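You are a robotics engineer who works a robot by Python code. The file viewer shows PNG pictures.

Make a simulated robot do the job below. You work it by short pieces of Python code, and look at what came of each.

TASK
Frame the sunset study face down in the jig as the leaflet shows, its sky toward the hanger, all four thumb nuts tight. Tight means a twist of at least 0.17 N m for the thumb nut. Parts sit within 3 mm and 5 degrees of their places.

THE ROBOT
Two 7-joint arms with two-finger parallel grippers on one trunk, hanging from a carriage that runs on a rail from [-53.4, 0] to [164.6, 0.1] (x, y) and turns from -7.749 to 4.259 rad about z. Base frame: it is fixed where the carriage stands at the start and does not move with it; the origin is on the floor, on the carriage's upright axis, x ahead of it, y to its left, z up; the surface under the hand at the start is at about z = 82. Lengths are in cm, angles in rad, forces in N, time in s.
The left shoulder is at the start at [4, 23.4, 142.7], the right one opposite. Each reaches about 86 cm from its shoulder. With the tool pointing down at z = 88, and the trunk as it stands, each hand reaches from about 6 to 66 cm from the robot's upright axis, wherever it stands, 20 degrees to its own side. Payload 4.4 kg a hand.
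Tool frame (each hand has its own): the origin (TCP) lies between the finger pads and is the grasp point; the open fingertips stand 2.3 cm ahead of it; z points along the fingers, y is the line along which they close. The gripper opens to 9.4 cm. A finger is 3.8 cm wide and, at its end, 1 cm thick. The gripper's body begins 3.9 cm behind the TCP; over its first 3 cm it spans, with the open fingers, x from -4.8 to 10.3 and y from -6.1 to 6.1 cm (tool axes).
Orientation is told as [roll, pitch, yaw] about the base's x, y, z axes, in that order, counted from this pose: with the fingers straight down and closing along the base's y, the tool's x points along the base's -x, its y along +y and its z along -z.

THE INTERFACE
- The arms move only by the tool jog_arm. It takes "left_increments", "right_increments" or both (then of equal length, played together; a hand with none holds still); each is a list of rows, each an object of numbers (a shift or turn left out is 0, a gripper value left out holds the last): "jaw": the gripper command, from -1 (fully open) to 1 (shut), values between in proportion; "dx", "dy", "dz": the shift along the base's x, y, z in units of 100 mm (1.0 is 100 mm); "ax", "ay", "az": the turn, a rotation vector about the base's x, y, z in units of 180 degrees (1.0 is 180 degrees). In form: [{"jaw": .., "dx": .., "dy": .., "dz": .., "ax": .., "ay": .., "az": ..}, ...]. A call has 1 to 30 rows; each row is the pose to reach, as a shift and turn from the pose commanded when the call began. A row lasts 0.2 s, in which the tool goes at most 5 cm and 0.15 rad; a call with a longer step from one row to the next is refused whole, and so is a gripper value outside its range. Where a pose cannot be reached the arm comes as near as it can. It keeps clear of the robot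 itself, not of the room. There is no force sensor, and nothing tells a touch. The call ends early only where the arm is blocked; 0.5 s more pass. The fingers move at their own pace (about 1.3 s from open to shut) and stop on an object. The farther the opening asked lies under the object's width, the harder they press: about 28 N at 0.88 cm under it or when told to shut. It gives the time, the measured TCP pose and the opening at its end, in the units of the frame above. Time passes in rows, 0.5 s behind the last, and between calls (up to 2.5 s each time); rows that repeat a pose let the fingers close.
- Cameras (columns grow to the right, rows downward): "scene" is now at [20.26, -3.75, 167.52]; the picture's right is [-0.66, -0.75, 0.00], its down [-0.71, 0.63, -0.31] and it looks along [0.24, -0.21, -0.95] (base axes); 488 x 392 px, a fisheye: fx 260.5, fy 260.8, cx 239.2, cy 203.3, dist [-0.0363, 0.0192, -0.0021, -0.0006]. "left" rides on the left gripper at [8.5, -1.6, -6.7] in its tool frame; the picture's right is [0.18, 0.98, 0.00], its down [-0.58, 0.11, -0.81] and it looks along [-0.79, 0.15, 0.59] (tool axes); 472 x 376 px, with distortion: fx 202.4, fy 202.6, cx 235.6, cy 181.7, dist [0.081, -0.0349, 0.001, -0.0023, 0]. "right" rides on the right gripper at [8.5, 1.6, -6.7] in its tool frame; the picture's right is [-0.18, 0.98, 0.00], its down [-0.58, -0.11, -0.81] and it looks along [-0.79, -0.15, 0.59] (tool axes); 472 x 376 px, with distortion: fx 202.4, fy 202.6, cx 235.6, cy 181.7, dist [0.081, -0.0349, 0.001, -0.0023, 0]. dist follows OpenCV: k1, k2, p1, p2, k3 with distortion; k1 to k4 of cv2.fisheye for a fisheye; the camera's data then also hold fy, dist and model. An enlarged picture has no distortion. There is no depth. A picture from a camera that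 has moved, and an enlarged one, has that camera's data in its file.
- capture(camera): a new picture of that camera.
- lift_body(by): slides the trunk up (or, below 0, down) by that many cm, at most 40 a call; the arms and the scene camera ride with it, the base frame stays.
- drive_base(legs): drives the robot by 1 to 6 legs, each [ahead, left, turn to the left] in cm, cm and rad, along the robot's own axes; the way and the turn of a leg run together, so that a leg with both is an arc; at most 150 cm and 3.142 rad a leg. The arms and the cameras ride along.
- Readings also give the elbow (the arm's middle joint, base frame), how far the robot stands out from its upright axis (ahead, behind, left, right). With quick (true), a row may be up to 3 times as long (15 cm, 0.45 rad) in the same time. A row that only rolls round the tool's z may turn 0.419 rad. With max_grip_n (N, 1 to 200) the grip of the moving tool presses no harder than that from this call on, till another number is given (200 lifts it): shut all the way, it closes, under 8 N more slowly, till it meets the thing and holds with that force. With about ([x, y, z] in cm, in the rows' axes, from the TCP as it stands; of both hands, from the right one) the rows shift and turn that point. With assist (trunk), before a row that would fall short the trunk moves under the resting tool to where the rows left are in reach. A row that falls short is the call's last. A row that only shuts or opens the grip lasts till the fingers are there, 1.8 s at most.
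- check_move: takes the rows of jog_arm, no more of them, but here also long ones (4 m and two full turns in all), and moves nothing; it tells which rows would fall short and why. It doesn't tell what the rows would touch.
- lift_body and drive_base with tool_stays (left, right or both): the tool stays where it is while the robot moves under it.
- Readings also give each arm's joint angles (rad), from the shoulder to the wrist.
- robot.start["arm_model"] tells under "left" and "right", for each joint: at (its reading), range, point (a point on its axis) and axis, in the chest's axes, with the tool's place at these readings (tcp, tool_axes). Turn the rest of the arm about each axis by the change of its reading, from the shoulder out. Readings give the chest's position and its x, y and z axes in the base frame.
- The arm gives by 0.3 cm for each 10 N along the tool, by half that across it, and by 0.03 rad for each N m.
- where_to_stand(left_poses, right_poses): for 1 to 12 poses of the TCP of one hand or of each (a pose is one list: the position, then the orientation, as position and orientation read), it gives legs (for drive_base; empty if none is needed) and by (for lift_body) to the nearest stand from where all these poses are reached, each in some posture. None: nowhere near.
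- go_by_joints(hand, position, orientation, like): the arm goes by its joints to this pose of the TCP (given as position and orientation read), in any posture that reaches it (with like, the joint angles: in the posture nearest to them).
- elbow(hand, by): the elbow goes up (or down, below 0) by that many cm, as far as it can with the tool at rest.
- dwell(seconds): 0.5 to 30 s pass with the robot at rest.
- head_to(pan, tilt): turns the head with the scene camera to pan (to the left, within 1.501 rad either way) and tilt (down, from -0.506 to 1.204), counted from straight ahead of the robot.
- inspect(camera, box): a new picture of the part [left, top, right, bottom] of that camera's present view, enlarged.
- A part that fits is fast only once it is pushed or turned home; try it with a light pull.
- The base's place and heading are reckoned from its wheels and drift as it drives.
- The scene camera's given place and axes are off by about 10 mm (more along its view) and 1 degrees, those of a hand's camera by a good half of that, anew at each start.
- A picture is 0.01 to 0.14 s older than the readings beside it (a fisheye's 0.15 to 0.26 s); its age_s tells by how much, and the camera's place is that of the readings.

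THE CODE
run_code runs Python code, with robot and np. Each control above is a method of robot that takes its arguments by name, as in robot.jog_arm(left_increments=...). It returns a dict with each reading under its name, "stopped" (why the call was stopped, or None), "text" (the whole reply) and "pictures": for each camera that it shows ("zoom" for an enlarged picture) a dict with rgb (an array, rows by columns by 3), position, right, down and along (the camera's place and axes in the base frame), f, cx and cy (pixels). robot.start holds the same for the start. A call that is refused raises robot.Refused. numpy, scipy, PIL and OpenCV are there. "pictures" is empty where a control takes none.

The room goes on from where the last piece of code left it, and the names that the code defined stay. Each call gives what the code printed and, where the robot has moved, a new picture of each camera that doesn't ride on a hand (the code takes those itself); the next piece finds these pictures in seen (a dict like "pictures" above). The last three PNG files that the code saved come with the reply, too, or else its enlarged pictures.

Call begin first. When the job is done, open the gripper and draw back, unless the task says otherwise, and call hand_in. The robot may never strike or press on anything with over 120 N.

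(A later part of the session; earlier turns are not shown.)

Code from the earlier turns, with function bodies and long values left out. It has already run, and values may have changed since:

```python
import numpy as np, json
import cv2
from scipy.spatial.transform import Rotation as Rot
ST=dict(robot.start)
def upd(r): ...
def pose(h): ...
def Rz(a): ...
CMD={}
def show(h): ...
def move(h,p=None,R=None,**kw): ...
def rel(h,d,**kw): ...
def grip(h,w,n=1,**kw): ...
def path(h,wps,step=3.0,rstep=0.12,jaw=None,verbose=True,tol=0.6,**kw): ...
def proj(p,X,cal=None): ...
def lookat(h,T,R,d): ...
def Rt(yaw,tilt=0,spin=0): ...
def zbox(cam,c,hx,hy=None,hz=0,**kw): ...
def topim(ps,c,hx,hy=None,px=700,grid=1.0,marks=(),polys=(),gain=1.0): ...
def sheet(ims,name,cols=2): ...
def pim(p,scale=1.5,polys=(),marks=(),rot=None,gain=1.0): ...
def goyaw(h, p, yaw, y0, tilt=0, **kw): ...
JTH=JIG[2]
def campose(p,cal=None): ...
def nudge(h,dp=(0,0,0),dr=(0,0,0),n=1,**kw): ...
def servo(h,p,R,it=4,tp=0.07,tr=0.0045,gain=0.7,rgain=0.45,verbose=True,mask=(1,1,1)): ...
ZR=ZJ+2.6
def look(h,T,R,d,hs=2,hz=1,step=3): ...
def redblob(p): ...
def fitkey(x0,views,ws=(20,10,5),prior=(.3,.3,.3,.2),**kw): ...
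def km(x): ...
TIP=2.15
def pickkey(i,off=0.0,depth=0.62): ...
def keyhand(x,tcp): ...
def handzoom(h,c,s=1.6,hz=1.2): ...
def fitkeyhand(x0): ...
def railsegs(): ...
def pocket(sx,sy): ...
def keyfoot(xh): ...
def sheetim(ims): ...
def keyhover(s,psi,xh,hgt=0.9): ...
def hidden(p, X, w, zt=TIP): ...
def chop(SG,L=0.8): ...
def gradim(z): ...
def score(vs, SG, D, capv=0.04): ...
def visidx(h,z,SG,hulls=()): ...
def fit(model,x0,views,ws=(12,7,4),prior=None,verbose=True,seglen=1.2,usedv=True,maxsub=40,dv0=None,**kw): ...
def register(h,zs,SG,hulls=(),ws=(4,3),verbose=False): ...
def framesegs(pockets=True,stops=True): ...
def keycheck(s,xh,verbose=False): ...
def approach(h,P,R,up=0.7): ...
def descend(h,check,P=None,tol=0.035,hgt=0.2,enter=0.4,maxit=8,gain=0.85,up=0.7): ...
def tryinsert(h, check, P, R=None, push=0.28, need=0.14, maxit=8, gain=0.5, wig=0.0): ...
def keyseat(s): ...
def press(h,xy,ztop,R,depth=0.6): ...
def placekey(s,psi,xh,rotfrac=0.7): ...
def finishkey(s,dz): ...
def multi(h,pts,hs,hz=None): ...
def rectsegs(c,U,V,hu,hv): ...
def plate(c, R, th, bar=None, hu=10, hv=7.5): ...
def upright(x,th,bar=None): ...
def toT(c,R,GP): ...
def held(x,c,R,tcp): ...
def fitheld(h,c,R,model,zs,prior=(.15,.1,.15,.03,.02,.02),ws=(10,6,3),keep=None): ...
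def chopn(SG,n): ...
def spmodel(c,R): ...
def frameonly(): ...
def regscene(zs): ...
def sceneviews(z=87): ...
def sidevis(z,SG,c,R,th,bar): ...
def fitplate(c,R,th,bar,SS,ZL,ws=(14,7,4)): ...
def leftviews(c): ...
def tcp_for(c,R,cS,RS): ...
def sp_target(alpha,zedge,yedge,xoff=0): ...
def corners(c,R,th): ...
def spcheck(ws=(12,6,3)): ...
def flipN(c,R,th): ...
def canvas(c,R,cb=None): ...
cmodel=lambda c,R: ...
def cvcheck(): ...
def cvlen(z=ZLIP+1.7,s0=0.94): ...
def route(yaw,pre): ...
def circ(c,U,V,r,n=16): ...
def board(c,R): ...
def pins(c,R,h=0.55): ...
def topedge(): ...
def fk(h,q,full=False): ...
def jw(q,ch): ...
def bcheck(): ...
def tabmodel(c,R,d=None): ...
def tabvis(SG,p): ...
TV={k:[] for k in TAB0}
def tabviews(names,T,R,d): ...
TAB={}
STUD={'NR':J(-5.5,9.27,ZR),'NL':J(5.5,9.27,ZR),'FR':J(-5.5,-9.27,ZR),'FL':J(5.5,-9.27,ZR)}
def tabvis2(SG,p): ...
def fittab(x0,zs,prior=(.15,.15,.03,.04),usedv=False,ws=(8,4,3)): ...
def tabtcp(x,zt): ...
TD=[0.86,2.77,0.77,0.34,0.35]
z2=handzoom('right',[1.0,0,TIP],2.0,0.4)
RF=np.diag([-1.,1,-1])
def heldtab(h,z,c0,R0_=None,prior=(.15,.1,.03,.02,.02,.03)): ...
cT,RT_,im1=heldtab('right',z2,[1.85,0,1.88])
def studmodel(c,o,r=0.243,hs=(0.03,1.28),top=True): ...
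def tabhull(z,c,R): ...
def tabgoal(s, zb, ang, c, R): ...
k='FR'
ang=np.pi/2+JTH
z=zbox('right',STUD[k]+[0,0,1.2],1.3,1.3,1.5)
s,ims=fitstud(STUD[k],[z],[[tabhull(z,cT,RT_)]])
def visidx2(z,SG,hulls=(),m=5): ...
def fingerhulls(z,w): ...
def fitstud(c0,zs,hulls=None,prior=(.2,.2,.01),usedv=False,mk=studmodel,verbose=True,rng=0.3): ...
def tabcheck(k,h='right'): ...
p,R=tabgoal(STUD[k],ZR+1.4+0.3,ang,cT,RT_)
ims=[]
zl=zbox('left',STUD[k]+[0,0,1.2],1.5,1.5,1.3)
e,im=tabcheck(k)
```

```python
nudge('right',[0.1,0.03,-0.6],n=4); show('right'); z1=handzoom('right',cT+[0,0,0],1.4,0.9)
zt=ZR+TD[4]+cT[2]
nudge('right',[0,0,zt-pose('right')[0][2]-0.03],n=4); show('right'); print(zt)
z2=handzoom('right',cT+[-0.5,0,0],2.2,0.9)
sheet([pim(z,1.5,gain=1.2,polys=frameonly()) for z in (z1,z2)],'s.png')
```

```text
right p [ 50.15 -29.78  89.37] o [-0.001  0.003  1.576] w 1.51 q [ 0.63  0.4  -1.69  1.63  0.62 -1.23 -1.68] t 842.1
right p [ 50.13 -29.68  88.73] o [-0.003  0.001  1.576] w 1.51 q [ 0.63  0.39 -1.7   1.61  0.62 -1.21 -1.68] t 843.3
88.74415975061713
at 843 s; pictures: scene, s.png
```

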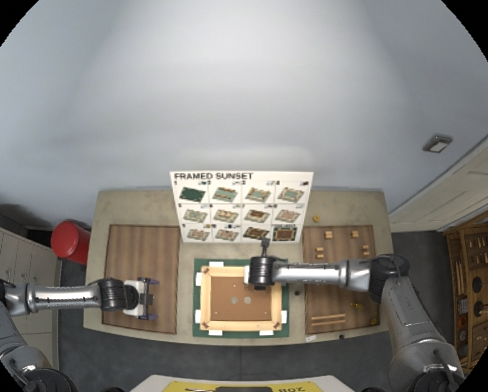

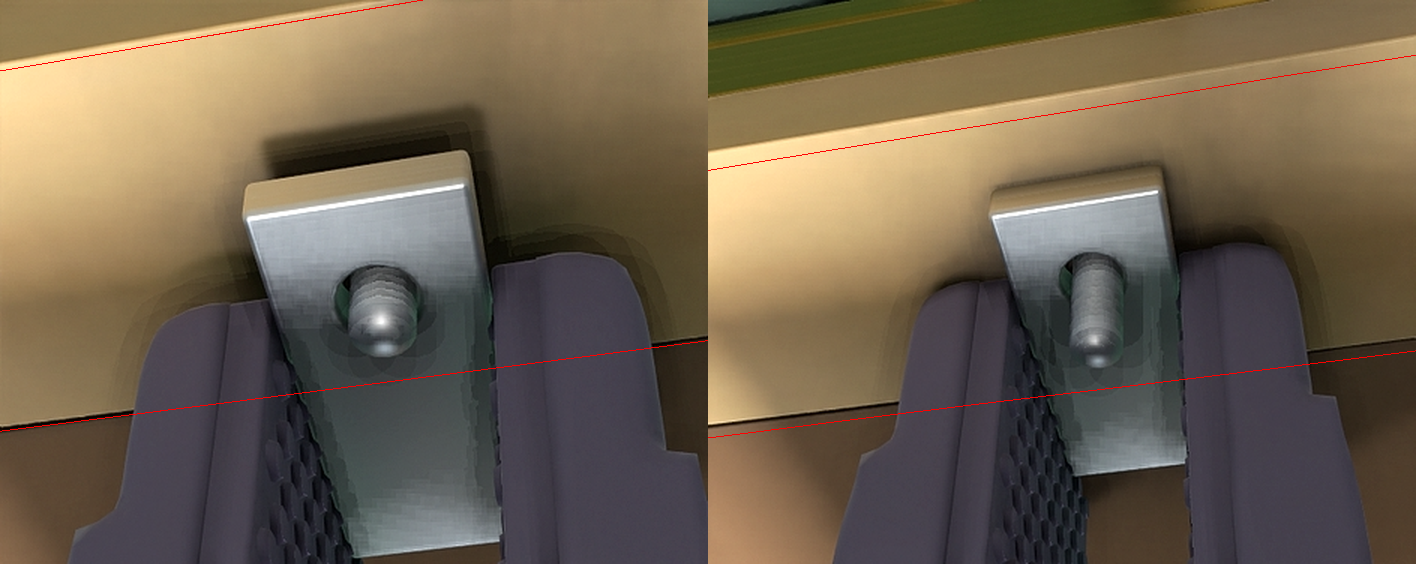

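```python
grip('right',2.8,n=1); rel('right',[0,0,4],step=1.0,verbose=False); upd(robot.dwell(seconds=0.5))
z=zbox('right',STUD[k]+[0,1,0.3],2.2,2.2,0.5)
x,im=fittab(np.r_[STUD[k][:2],ZR+TD[4],np.pi/2],[z],prior=(.1,.1,.01,.05)); print('angle err deg',np.degrees(x[3]-np.pi/2-JTH))
# look at A
path('right',[(np.r_[CMD['right'][0][:2],96],CMD['right'][1])],verbose=False)
p,R=tabtcp(TAB['A'],82.6+TIP+4.5)
path('right',[(np.r_[p[:2],96],R)],verbose=False); move('right',p,R,verbose=False); servo('right',p,R)
za=zbox('right',TAB['A'][:3]+Rz(TAB['A'][3])@[1,0,0],3.5,3.5,0.5)
xA,im2=fittab(TAB['A'],[za])
def footprint(p,R,w,zz,th=1.05): return [np.array([np.r_[(p+R@[a*1.9,s*(w/2+b),0])[:2],zz] for a,b in ((-1,0),(1,0),(1,th),(-1,th))]) for s in (-1,1)]
im3=topim([za]+TV['A'],[29,-29,82.6],4,polys=footprint(p,R,2.4,82.6))
sheet([im,im2,im3],'s.png')
```

```text
right grip 2.82 None
fit n 23 med 1.2 p90 1.69 [ 50.072 -31.552  86.883   1.59 ]
angle err deg 0.940761522605881
right at [ 28.49 -27.7   89.23] err [-0.07 -0.05  0.02] [ 0.0049  0.0008 -0.0008] bias [-0.04  0.1  -0.13]
fit n 32 med 0.52 p90 1.06 [ 29.623 -28.838  82.954   2.38 ]
at 852 s; pictures: scene, s.png
```

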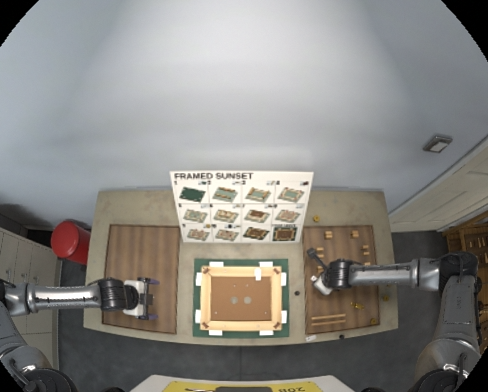

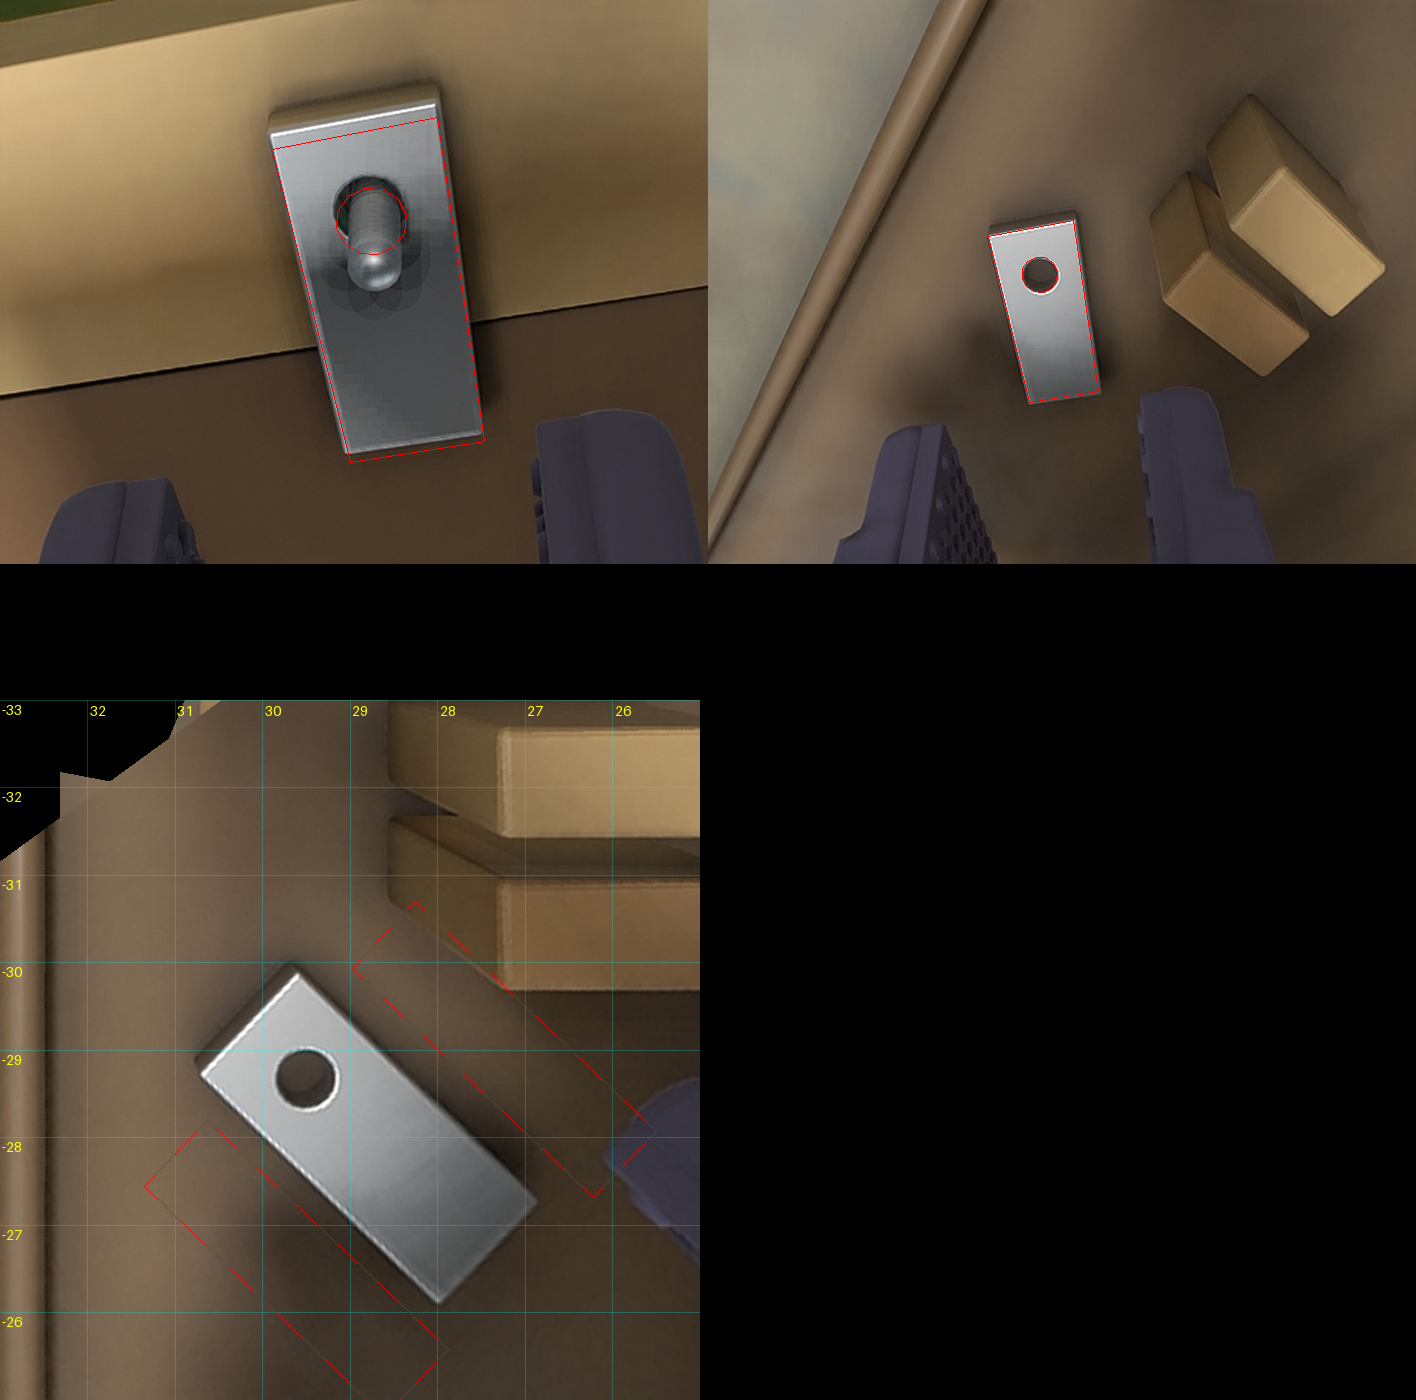

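```python
def picktab(x,hx=1.75,side=(0,0),w=2.8,zf=82.6,h='right'):
    global cT,RT_
    R=Rt(x[3]); p=np.r_[x[:2]-hx*R[:2,0]+np.array(side),zf+TIP+0.06]
    grip(h,w,n=1)
    move(h,p+[0,0,3.3],R,verbose=False); servo(h,p+[0,0,3.3],R,verbose=False)
    nudge(h,[0,0,-2.9],n=5); servo(h,p+[0,0,0.35],R,it=2); nudge(h,[0,0,p[2]-pose(h)[0][2]],n=2); show(h)
    z0=handzoom(h,[1.0,0,TIP],2.0,0.4)
    grip(h,0,n=1,max_grip_n=20); upd(robot.dwell(seconds=0.5)); show(h); pg,Rg=pose(h)
    nudge(h,[0,0,4],n=5)
    z2=handzoom(h,[1.0,0,TIP],2.0,0.4)
    c0=Rg.T@(np.r_[x[:2],zf+TD[4]]-pg); c0[1]=0
    cT,RT_,im1=heldtab(h,z2,c0); print(cT.round(3),Rot.from_matrix(RT_@RF.T).as_rotvec().round(3),ST[h+'_grip_width'])
    return [pim(z0,1.5,gain=1.3),im1]
xa=(xA+TAB['A'])/2
ims=picktab(xa,hx=2.15,side=0.2*np.array([0.69,0.724]),w=2.4)
sheet(ims,'s.png')
```

```text
right grip 2.41 None
right at [ 28.2  -27.29  85.02] err [0.04 0.02 0.14] [-0.0057  0.0013 -0.0009] bias [-0.05  0.01  0.07]
right p [ 28.22 -27.38  84.86] o [-0.005 -0.003  2.381] w 2.41 q [ 0.73  0.79 -1.96  1.64  0.63 -0.78 -2.56] t 858.4
right grip 1.52 None
right p [ 28.22 -27.4   84.88] o [0.002 0.003 2.381] w 1.53 q [ 0.73  0.79 -1.96  1.64  0.62 -0.79 -2.55] t 859.6
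fit n 28 med 0.38 p90 0.81 [ 0.056 -0.017 -0.034  0.004 -0.02  -0.003]
[ 2.125 -0.017  1.902] [ 0.004 -0.02  -0.003] 1.53
at 861 s; pictures: scene, s.png
```

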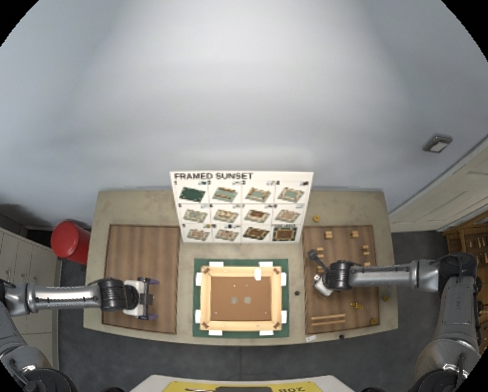

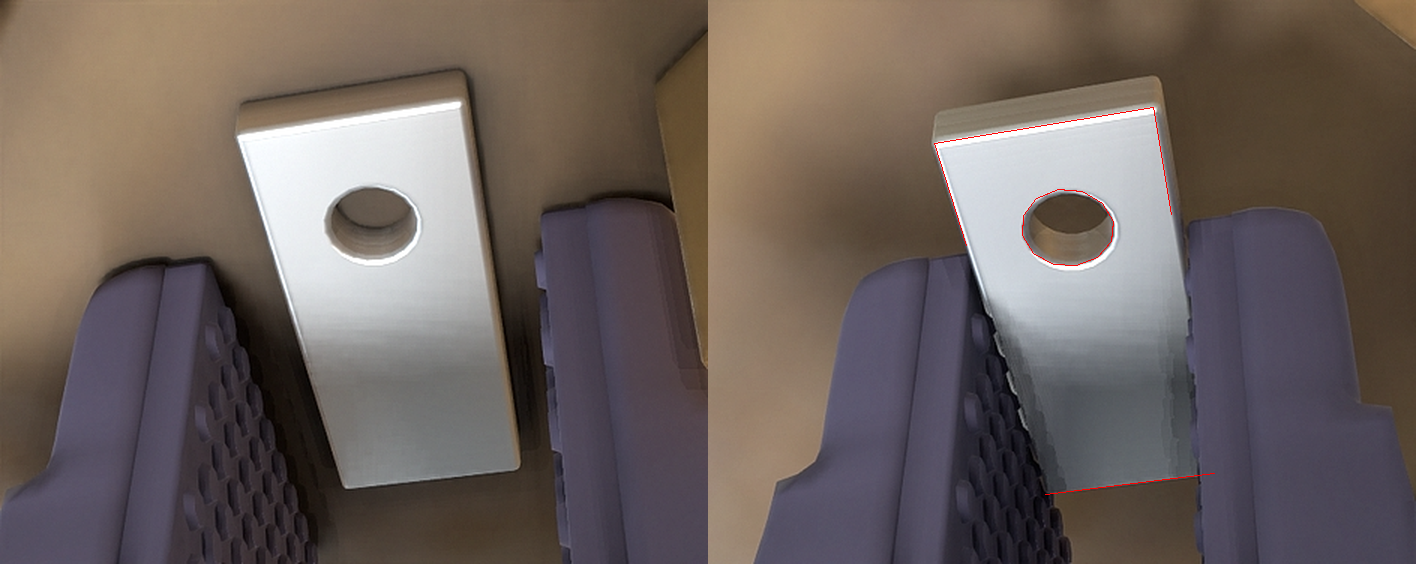

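```python
def tabapproach(k,ang,y0,h='right'):
    p,R=tabgoal(STUD[k],ZR+1.4+1.0,ang,cT,RT_)
    move(h,np.r_[CMD[h][0][:2],96],verbose=False)
    goyaw(h,np.r_[p[:2],96],ang,y0,verbose=False)
    move(h,p,R,step=1.5,verbose=False); servo(h,p,R,verbose=False)
    z=zbox(h,STUD[k]+[0,0,1.2],1.3,1.3,1.5)
    s,ims=fitstud(STUD[k],[z],[[tabhull(z,cT,RT_)]+fingerhulls(z,1.5)]); print((s-STUD[k]).round(2))
    s=s*[1,1,0]+[0,0,ZR]; STUD[k]=(STUD[k]+s)/2
    p,R=tabgoal(s,ZR+1.4+0.28,ang,cT,RT_)
    nudge(h,p-pose(h)[0],n=3)
    for i in range(6):
        e,im=tabcheck(k)
        if np.hypot(*e[:2])<0.055: break
        nudge(h,[e[0]*0.6,e[1]*0.6,0])
    ims.append(im)
    if np.hypot(*e[:2])<0.08:
        nudge(h,[0,0,e[2]-0.22],n=4); e,im=tabcheck(k); ims.append(im); show(h)
    sheet(ims,'s.png'); return e
k='FL'; e=tabapproach(k,np.pi/2+JTH,xa[3])
```

```text
fit n 11 med 0.14 p90 0.38 [ 61.007 -31.601  86.53 ]
[-0.17  0.    0.  ]
e [ 0.07   0.073 -0.367] stud [-0.1   0.21  0.  ] ang 1.577
e [ 0.082  0.08  -0.365] stud [-0.11  0.2   0.  ] ang 1.577
e [ 0.075 -0.059 -0.32 ] stud [-0.07 -0.02  0.  ] ang 1.577
e [-0.025  0.004 -0.091] stud [-0.08 -0.13  0.  ] ang 1.579
e [ 0.009 -0.037  0.088] stud [ 0.   -0.01  0.  ] ang 1.579
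right p [ 60.99 -29.5   90.09] o [-0.002 -0.005  1.575] w 1.53 q [ 0.62  0.13 -1.67  1.45  0.64 -1.31 -1.64] t 871.8
at 872 s; pictures: scene, s.png
```

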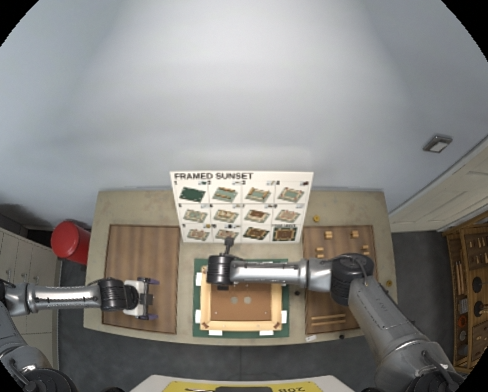

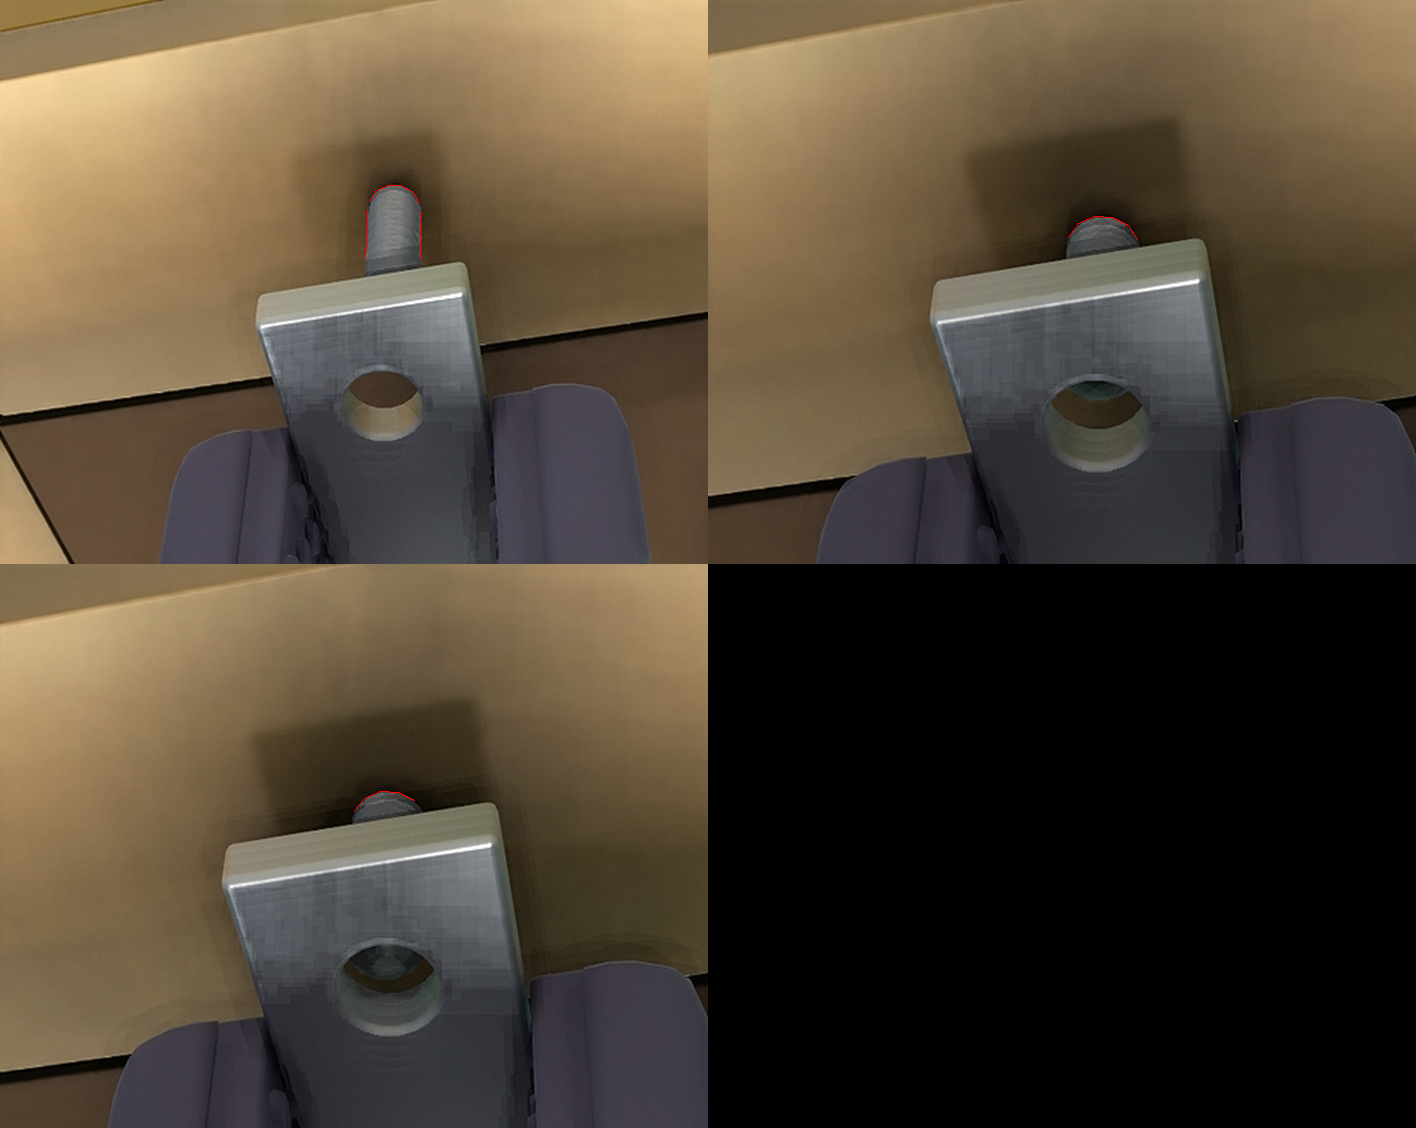

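```python
nudge('right',[0,-0.02,-0.35],n=3); show('right'); z1=handzoom('right',cT+[0.4,0,0.8],1.0,0.9); pim(z1,1.5,gain=1.3).save('s.png')
```

```text
right p [ 60.96 -29.42  89.83] o [-0.002 -0.005  1.575] w 1.53 q [ 0.62  0.13 -1.67  1.44  0.64 -1.3  -1.65] t 872.7
at 873 s; pictures: scene, s.png
```

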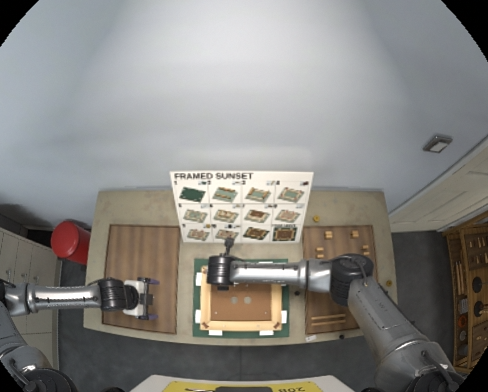

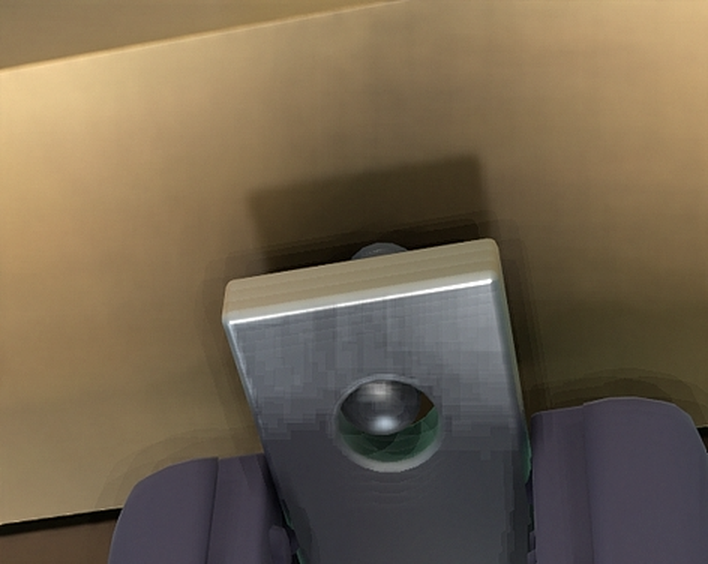

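```python
def tabdown(k,ang,dxy=(0,0),h='right'):
    nudge(h,[dxy[0],dxy[1],-0.6],n=4)
    zt=ZR+TD[4]+cT[2]
    nudge(h,[0,0,zt-pose(h)[0][2]-0.03],n=4); show(h); print(round(zt,2))
    z2=handzoom(h,cT+[-0.5,0,0],2.2,0.9)
    if pose(h)[0][2]>zt+0.25: pim(z2).save('s.png'); raise RuntimeError('not down')
    grip(h,2.8,n=1); nudge(h,[0,0,4],n=4); upd(robot.dwell(seconds=0.5))
    z=zbox(h,STUD[k]+Rz(ang)@[1,0,0.3],2.2,2.2,0.5)
    x,im=fittab(np.r_[STUD[k][:2],ZR+TD[4],ang],[z],prior=(.15,.15,.01,.05),ws=(14,8,3)); print('angle err deg',np.degrees(x[3]-ang).round(1))
    return [pim(z2,1.5,gain=1.2),im]
ims=tabdown(k,np.pi/2+JTH,(0.06,0))
move('right',np.r_[CMD['right'][0][:2],96],verbose=False)
p,R=tabtcp(TAB['C'],82.6+TIP+4.5)
goyaw('right',np.r_[p[:2],96],TAB['C'][3],np.pi/2,verbose=False); move('right',p,R,verbose=False); servo('right',p,R)
za=zbox('right',TAB['C'][:3]+Rz(TAB['C'][3])@[1,0,0],4,4,0.5)
xC,im2=fittab(TAB['C'],[za])
im3=topim([za]+TV['C'],[13,-27,82.6],5,px=564,polys=footprint(p,R,2.8,82.6))
sheet(ims+[im2,im3],'s.png')
```

```text
right p [ 61.15 -29.29  88.69] o [0.001 0.003 1.574] w 1.53 q [ 0.61  0.11 -1.68  1.4   0.62 -1.28 -1.65] t 875.0
88.78
right grip 2.81 None
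fit n 31 med 0.67 p90 1.62 [ 61.147 -31.538  86.886   1.577]
angle err deg 0.2
right at [ 13.34 -27.01  89.25] err [0.04 0.02 0.  ] [0.0007 0.0007 0.0037] bias [-0.09  0.04 -0.08]
fit n 32 med 0.64 p90 0.93 [ 12.29  -25.884  82.951  -0.807]
at 886 s; pictures: scene, s.png
```

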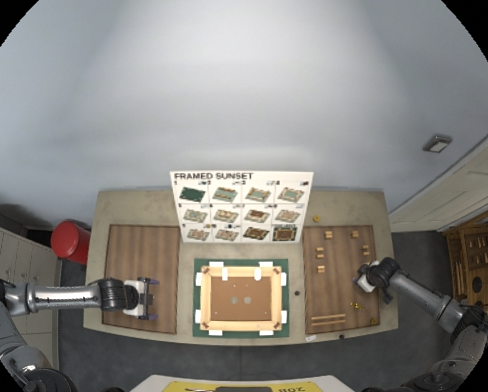

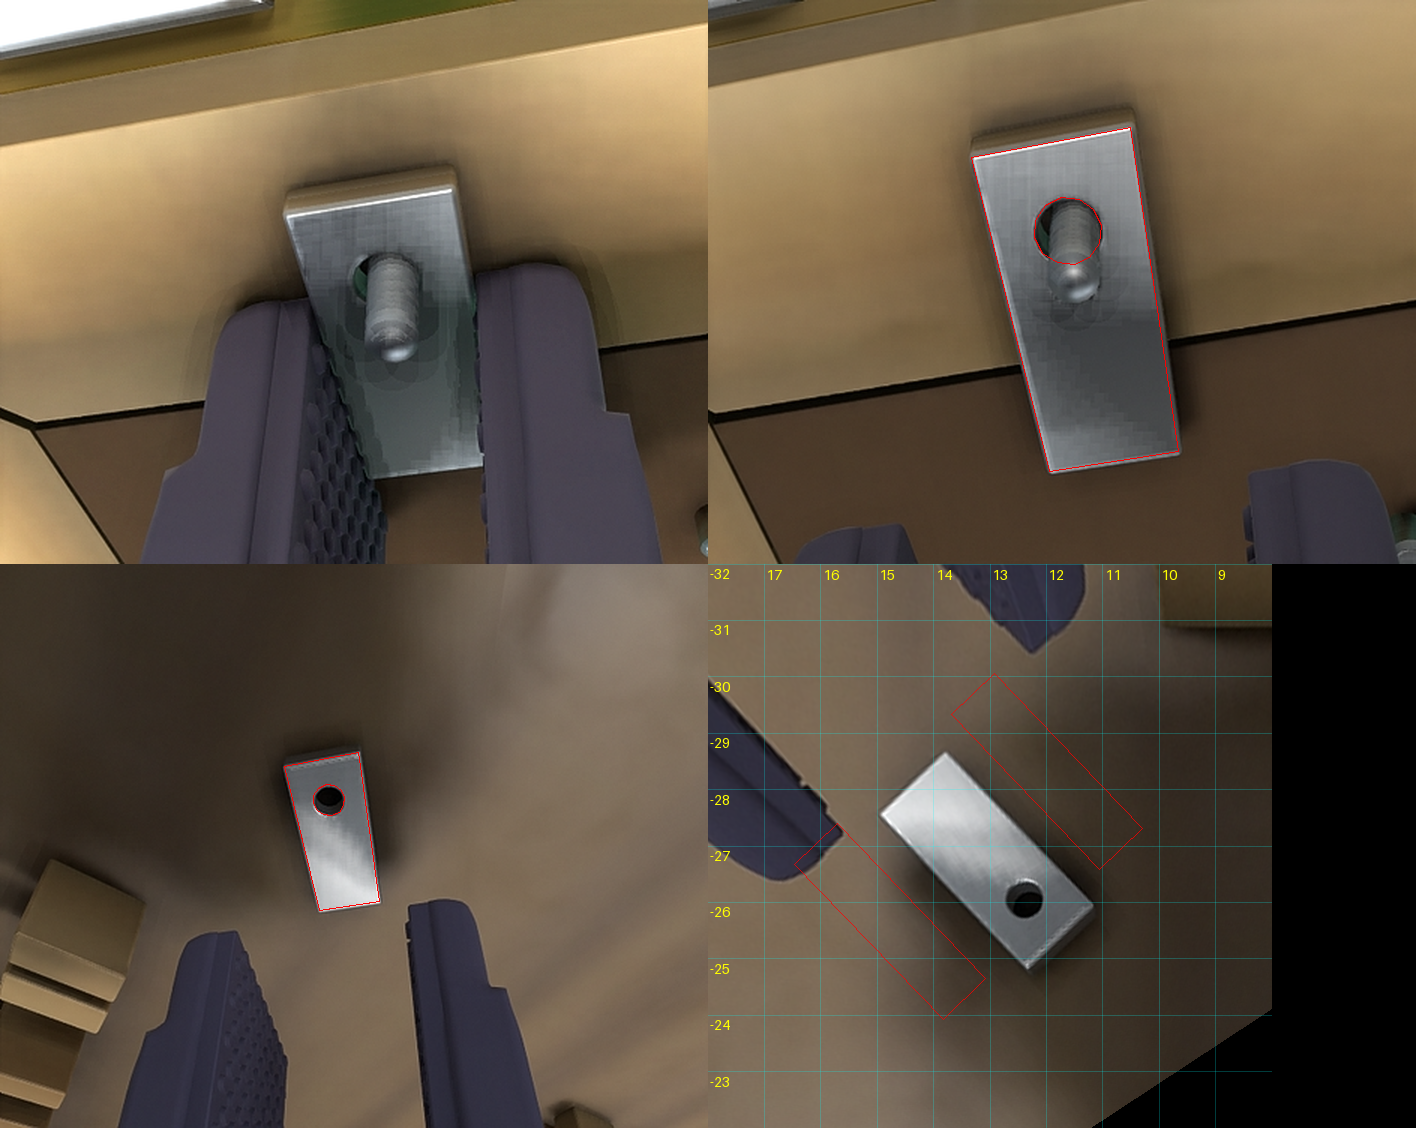

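```python
xc=(xC+TAB['C'])/2
ims=picktab(xc,hx=1.8); sheet(ims,'s0.png')
assert 1.4<ST['right_grip_width']<1.6 and abs(cT[1])<0.1
k='NL'; e=tabapproach(k,-np.pi/2+JTH,xc[3])
```

```text
right grip 2.82 None
right at [ 13.54 -27.08  85.18] err [-0.07 -0.03 -0.02] [-0.0036 -0.0035  0.0007] bias [-0.05  0.14 -0.03]
right p [ 13.45 -27.01  84.79] o [ 0.     0.005 -0.809] w 2.8 q [ 0.1   0.98 -1.02  1.5   0.79 -0.82 -0.15] t 891.2
right grip 1.49 None
right p [ 13.44 -27.05  84.78] o [-0.001  0.    -0.807] w 1.49 q [ 0.09  0.98 -1.01  1.5   0.79 -0.81 -0.15] t 893.5
fit n 27 med 0.49 p90 1.31 [ 0.028 -0.003 -0.027  0.004  0.001 -0.003]
[ 1.765 -0.003  1.803] [ 0.004  0.001 -0.003] 1.5
fit n 9 med 0.27 p90 1.39 [ 61.149 -13.115  86.53 ]
[ 0.02 -0.05 -0.  ]
e [-0.082  0.015 -0.282] stud [-0.01 -0.09 -0.  ] ang -1.564
e [-0.095  0.026 -0.312] stud [-0.   -0.08  0.  ] ang -1.564
e [-0.015 -0.011 -0.372] stud [-0.03 -0.25 -0.  ] ang -1.563
e [0.081 0.053 0.206] stud [-0.04 -0.13 -0.  ] ang -1.563
right p [ 61.16 -15.07  89.83] o [ 0.001  0.003 -1.565] w 1.5 q [-0.08  0.1  -1.16  1.66 -0.03 -1.54  1.16] t 904.6
at 905 s; pictures: scene, s0.png, s.png
```

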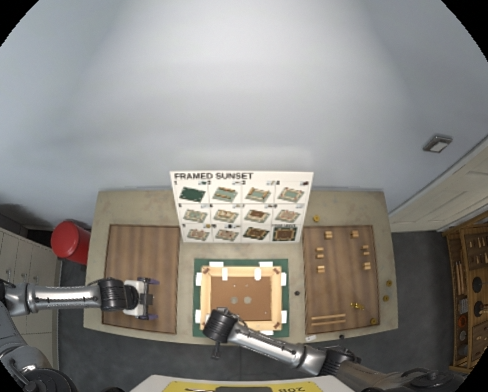

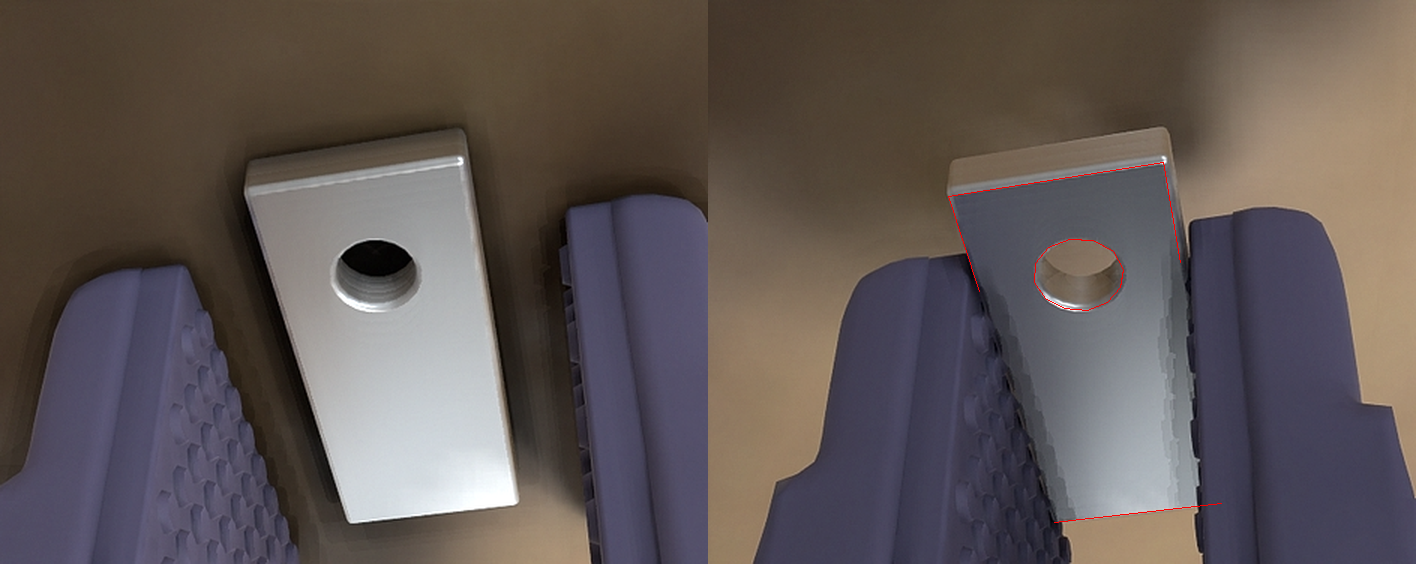

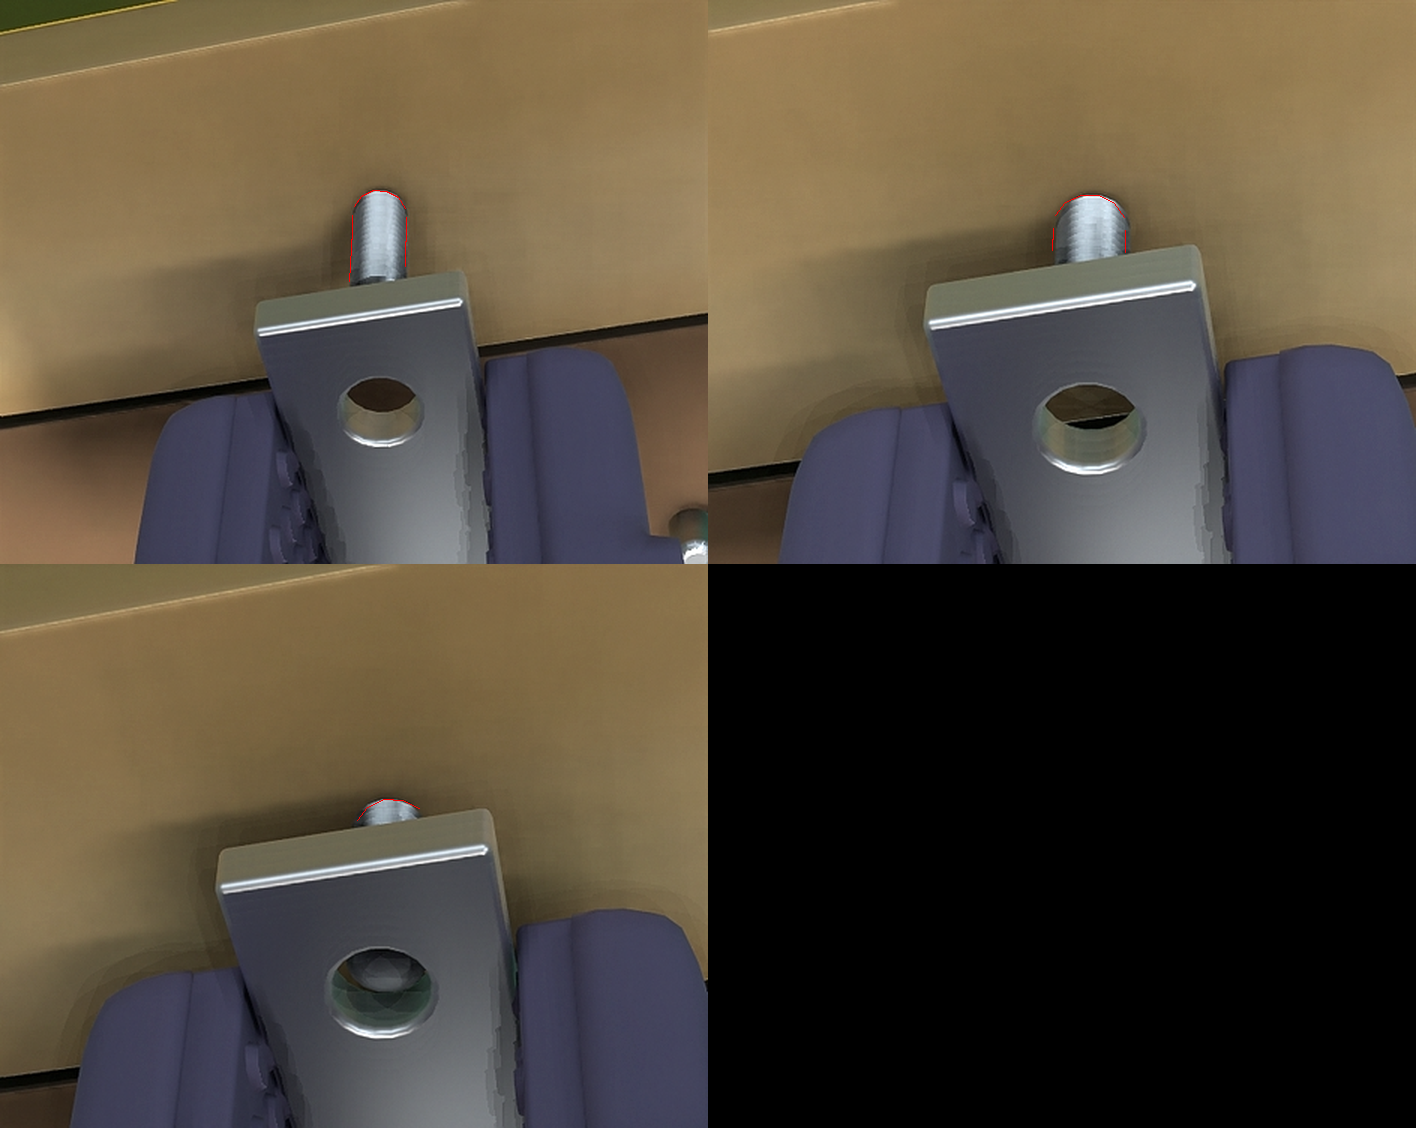

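```python
ims=tabdown(k,-np.pi/2+JTH,(0.06,0))
move('right',np.r_[CMD['right'][0][:2],96],verbose=False)
T=np.r_[TAB['D'][:2]+[-1,-0.3],82.5]
zs=[]
for yaw in (-np.pi/2+0.2,-2.6):
    R=Rt(yaw,-0.25); p=lookat('right',T,R,17); print(p.round(1))
    move('right',np.r_[p[:2],max(p[2],94)],R,verbose=False); zs.append(look('right',T,R,17,hs=3.2,hz=0.5)); show('right')
sheet(ims+[pim(z,1.5,gain=1.2) for z in zs],'s.png')
sheet([topim([z],[31,-7,82.2],4,px=700,gain=1.3) for z in zs],'s2.png')
```

```text
right p [ 61.2  -15.06  88.72] o [ 0.001  0.003 -1.567] w 1.5 q [-0.06  0.1  -1.17  1.62 -0.02 -1.5   1.17] t 906.6
88.68
right grip 2.76 None
fit n 30 med 0.96 p90 1.78 [ 61.046 -13.291  86.882  -1.566]
angle err deg 0.1
[ 31.4 -10.2  90.5]
right p [ 31.46 -10.29  90.47] o [-0.002  0.253 -1.371] w 2.84 q [-0.22  0.82 -0.98  2.02  0.44 -1.38  0.83] t 913.8
[28.3 -8.6 90.5]
right p [28.37 -8.49 90.26] o [ 0.     0.257 -2.595] w 2.84 q [-0.6   0.81 -0.53  2.01  0.55 -1.04  1.66] t 917.8
at 918 s; pictures: scene, s.png, s2.png
```

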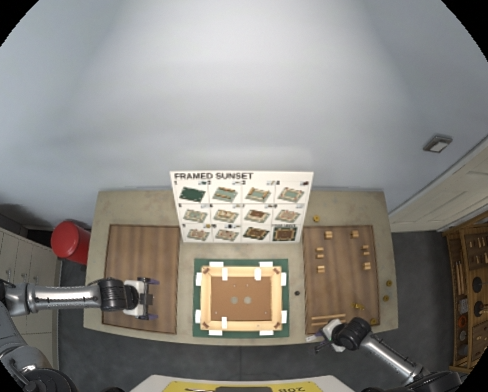

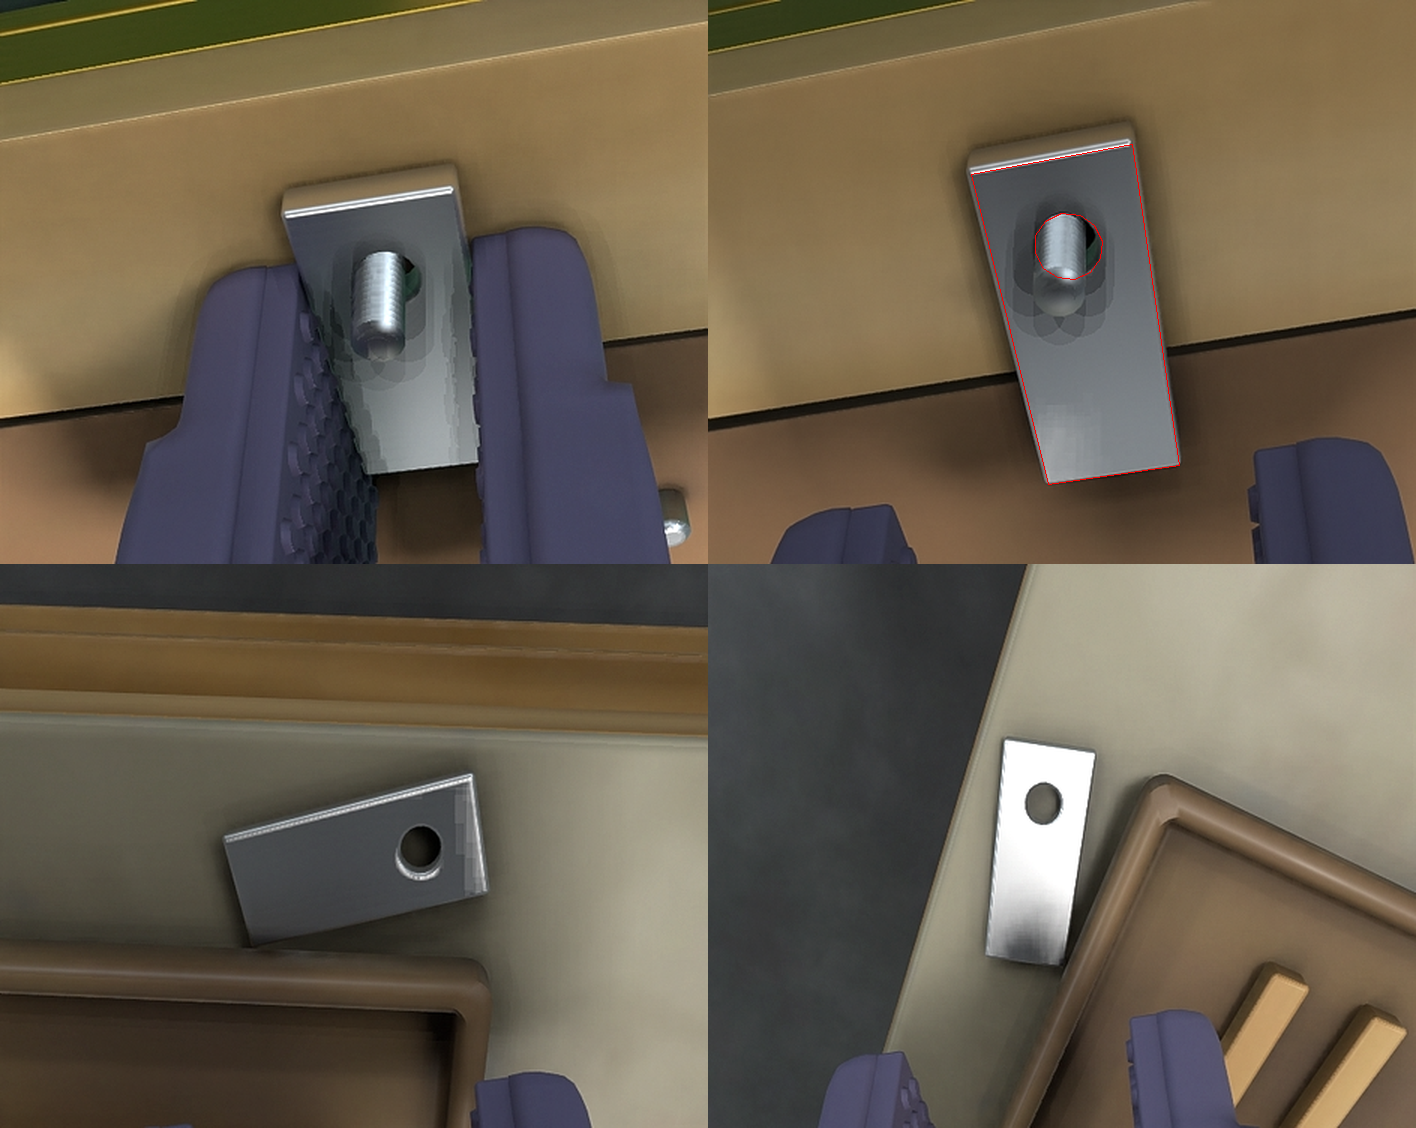

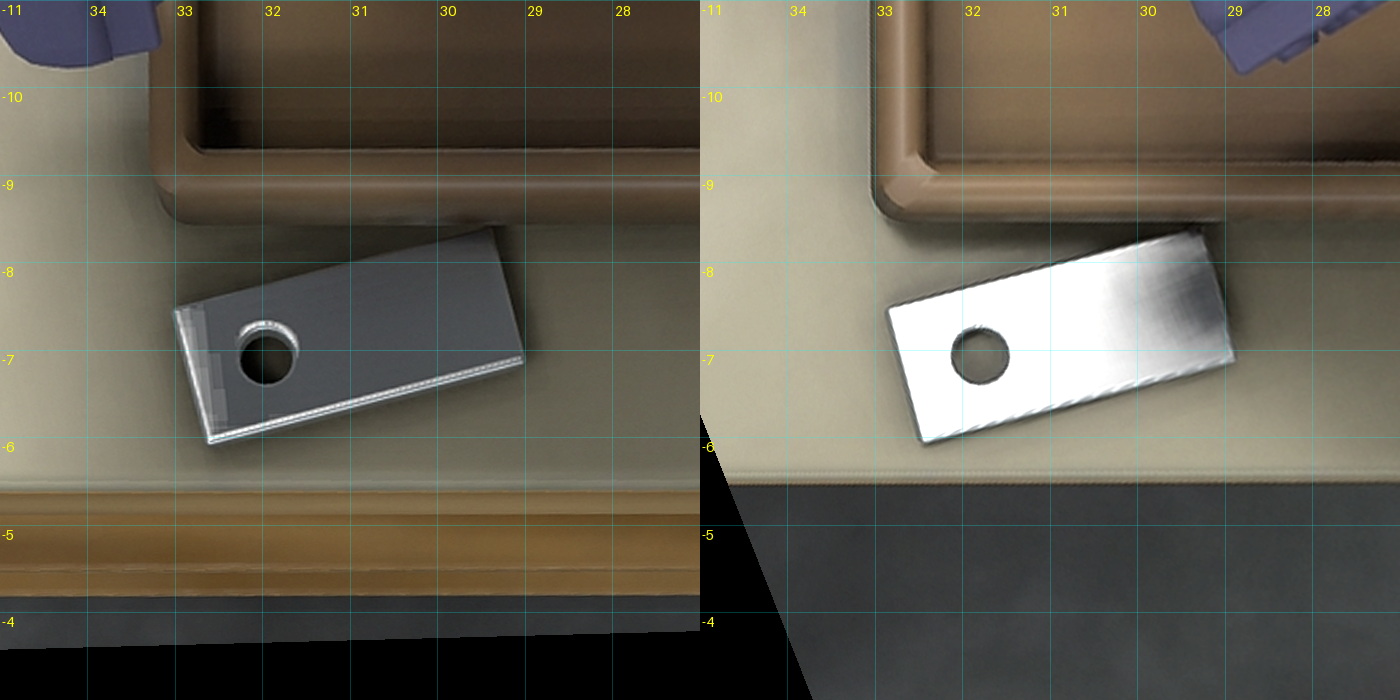

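```python
xD,_=fittab(TAB['D'],zs,usedv=True); xD=(xD+TAB['D'])/2
dirD=Rz(xD[3])[:,0]; nD=np.array([dirD[1],-dirD[0],0]); print(dirD,nD)
psi=np.arctan2(nD[1],nD[0]); RD=Rt(psi); print(psi,RD[:,0],RD[:,1])
pD=np.r_[(xD[:3]+0.955*dirD+1.7*nD)[:2],82.13+TIP+0.06]; print(pD)
move('right',[30,-10,96],Rt(-2.6),verbose=False)
goyaw('right',[30,-10,96],psi,-2.6,verbose=False); grip('right',4.6,n=1)
move('right',pD+[0,0,3],RD,verbose=False); servo('right',pD+[0,0,3],RD); show('right')
za=zbox('right',xD[:3]+0.955*dirD,3,3,0.5)
x,im=fittab(xD,[za])
sheet([im,topim([za,zs[1]],[31,-7,82.15],4,px=700,gain=1.3,polys=footprint(pose('right')[0],RD,4.6,82.2))],'s.png')
```

```text
fit n 63 med 0.36 p90 1.25 [31.904 -6.927 82.471 -2.888]
[-0.96818469 -0.25023669 -0.        ] [-0.25023669  0.96818469  0.        ]
1.8237210454083652 [ 0.25023669 -0.96818469  0.        ] [-0.96818469 -0.25023669  0.        ]
[30.56040298 -5.52962091 84.34      ]
right grip 4.63 None
right at [30.56 -5.52 87.37] err [ 0.   -0.01 -0.03] [-0.0027 -0.0017 -0.0003] bias [-0.08  0.11 -0.11]
right p [30.56 -5.52 87.37] o [ 0.001 -0.003  1.824] w 4.63 q [ 0.2   0.92 -1.78  1.96  0.04 -1.04 -1.72] t 932.0
fit n 30 med 0.3 p90 0.54 [31.954 -6.861 82.477 -2.89 ]
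at 932 s; pictures: scene, s.png
```

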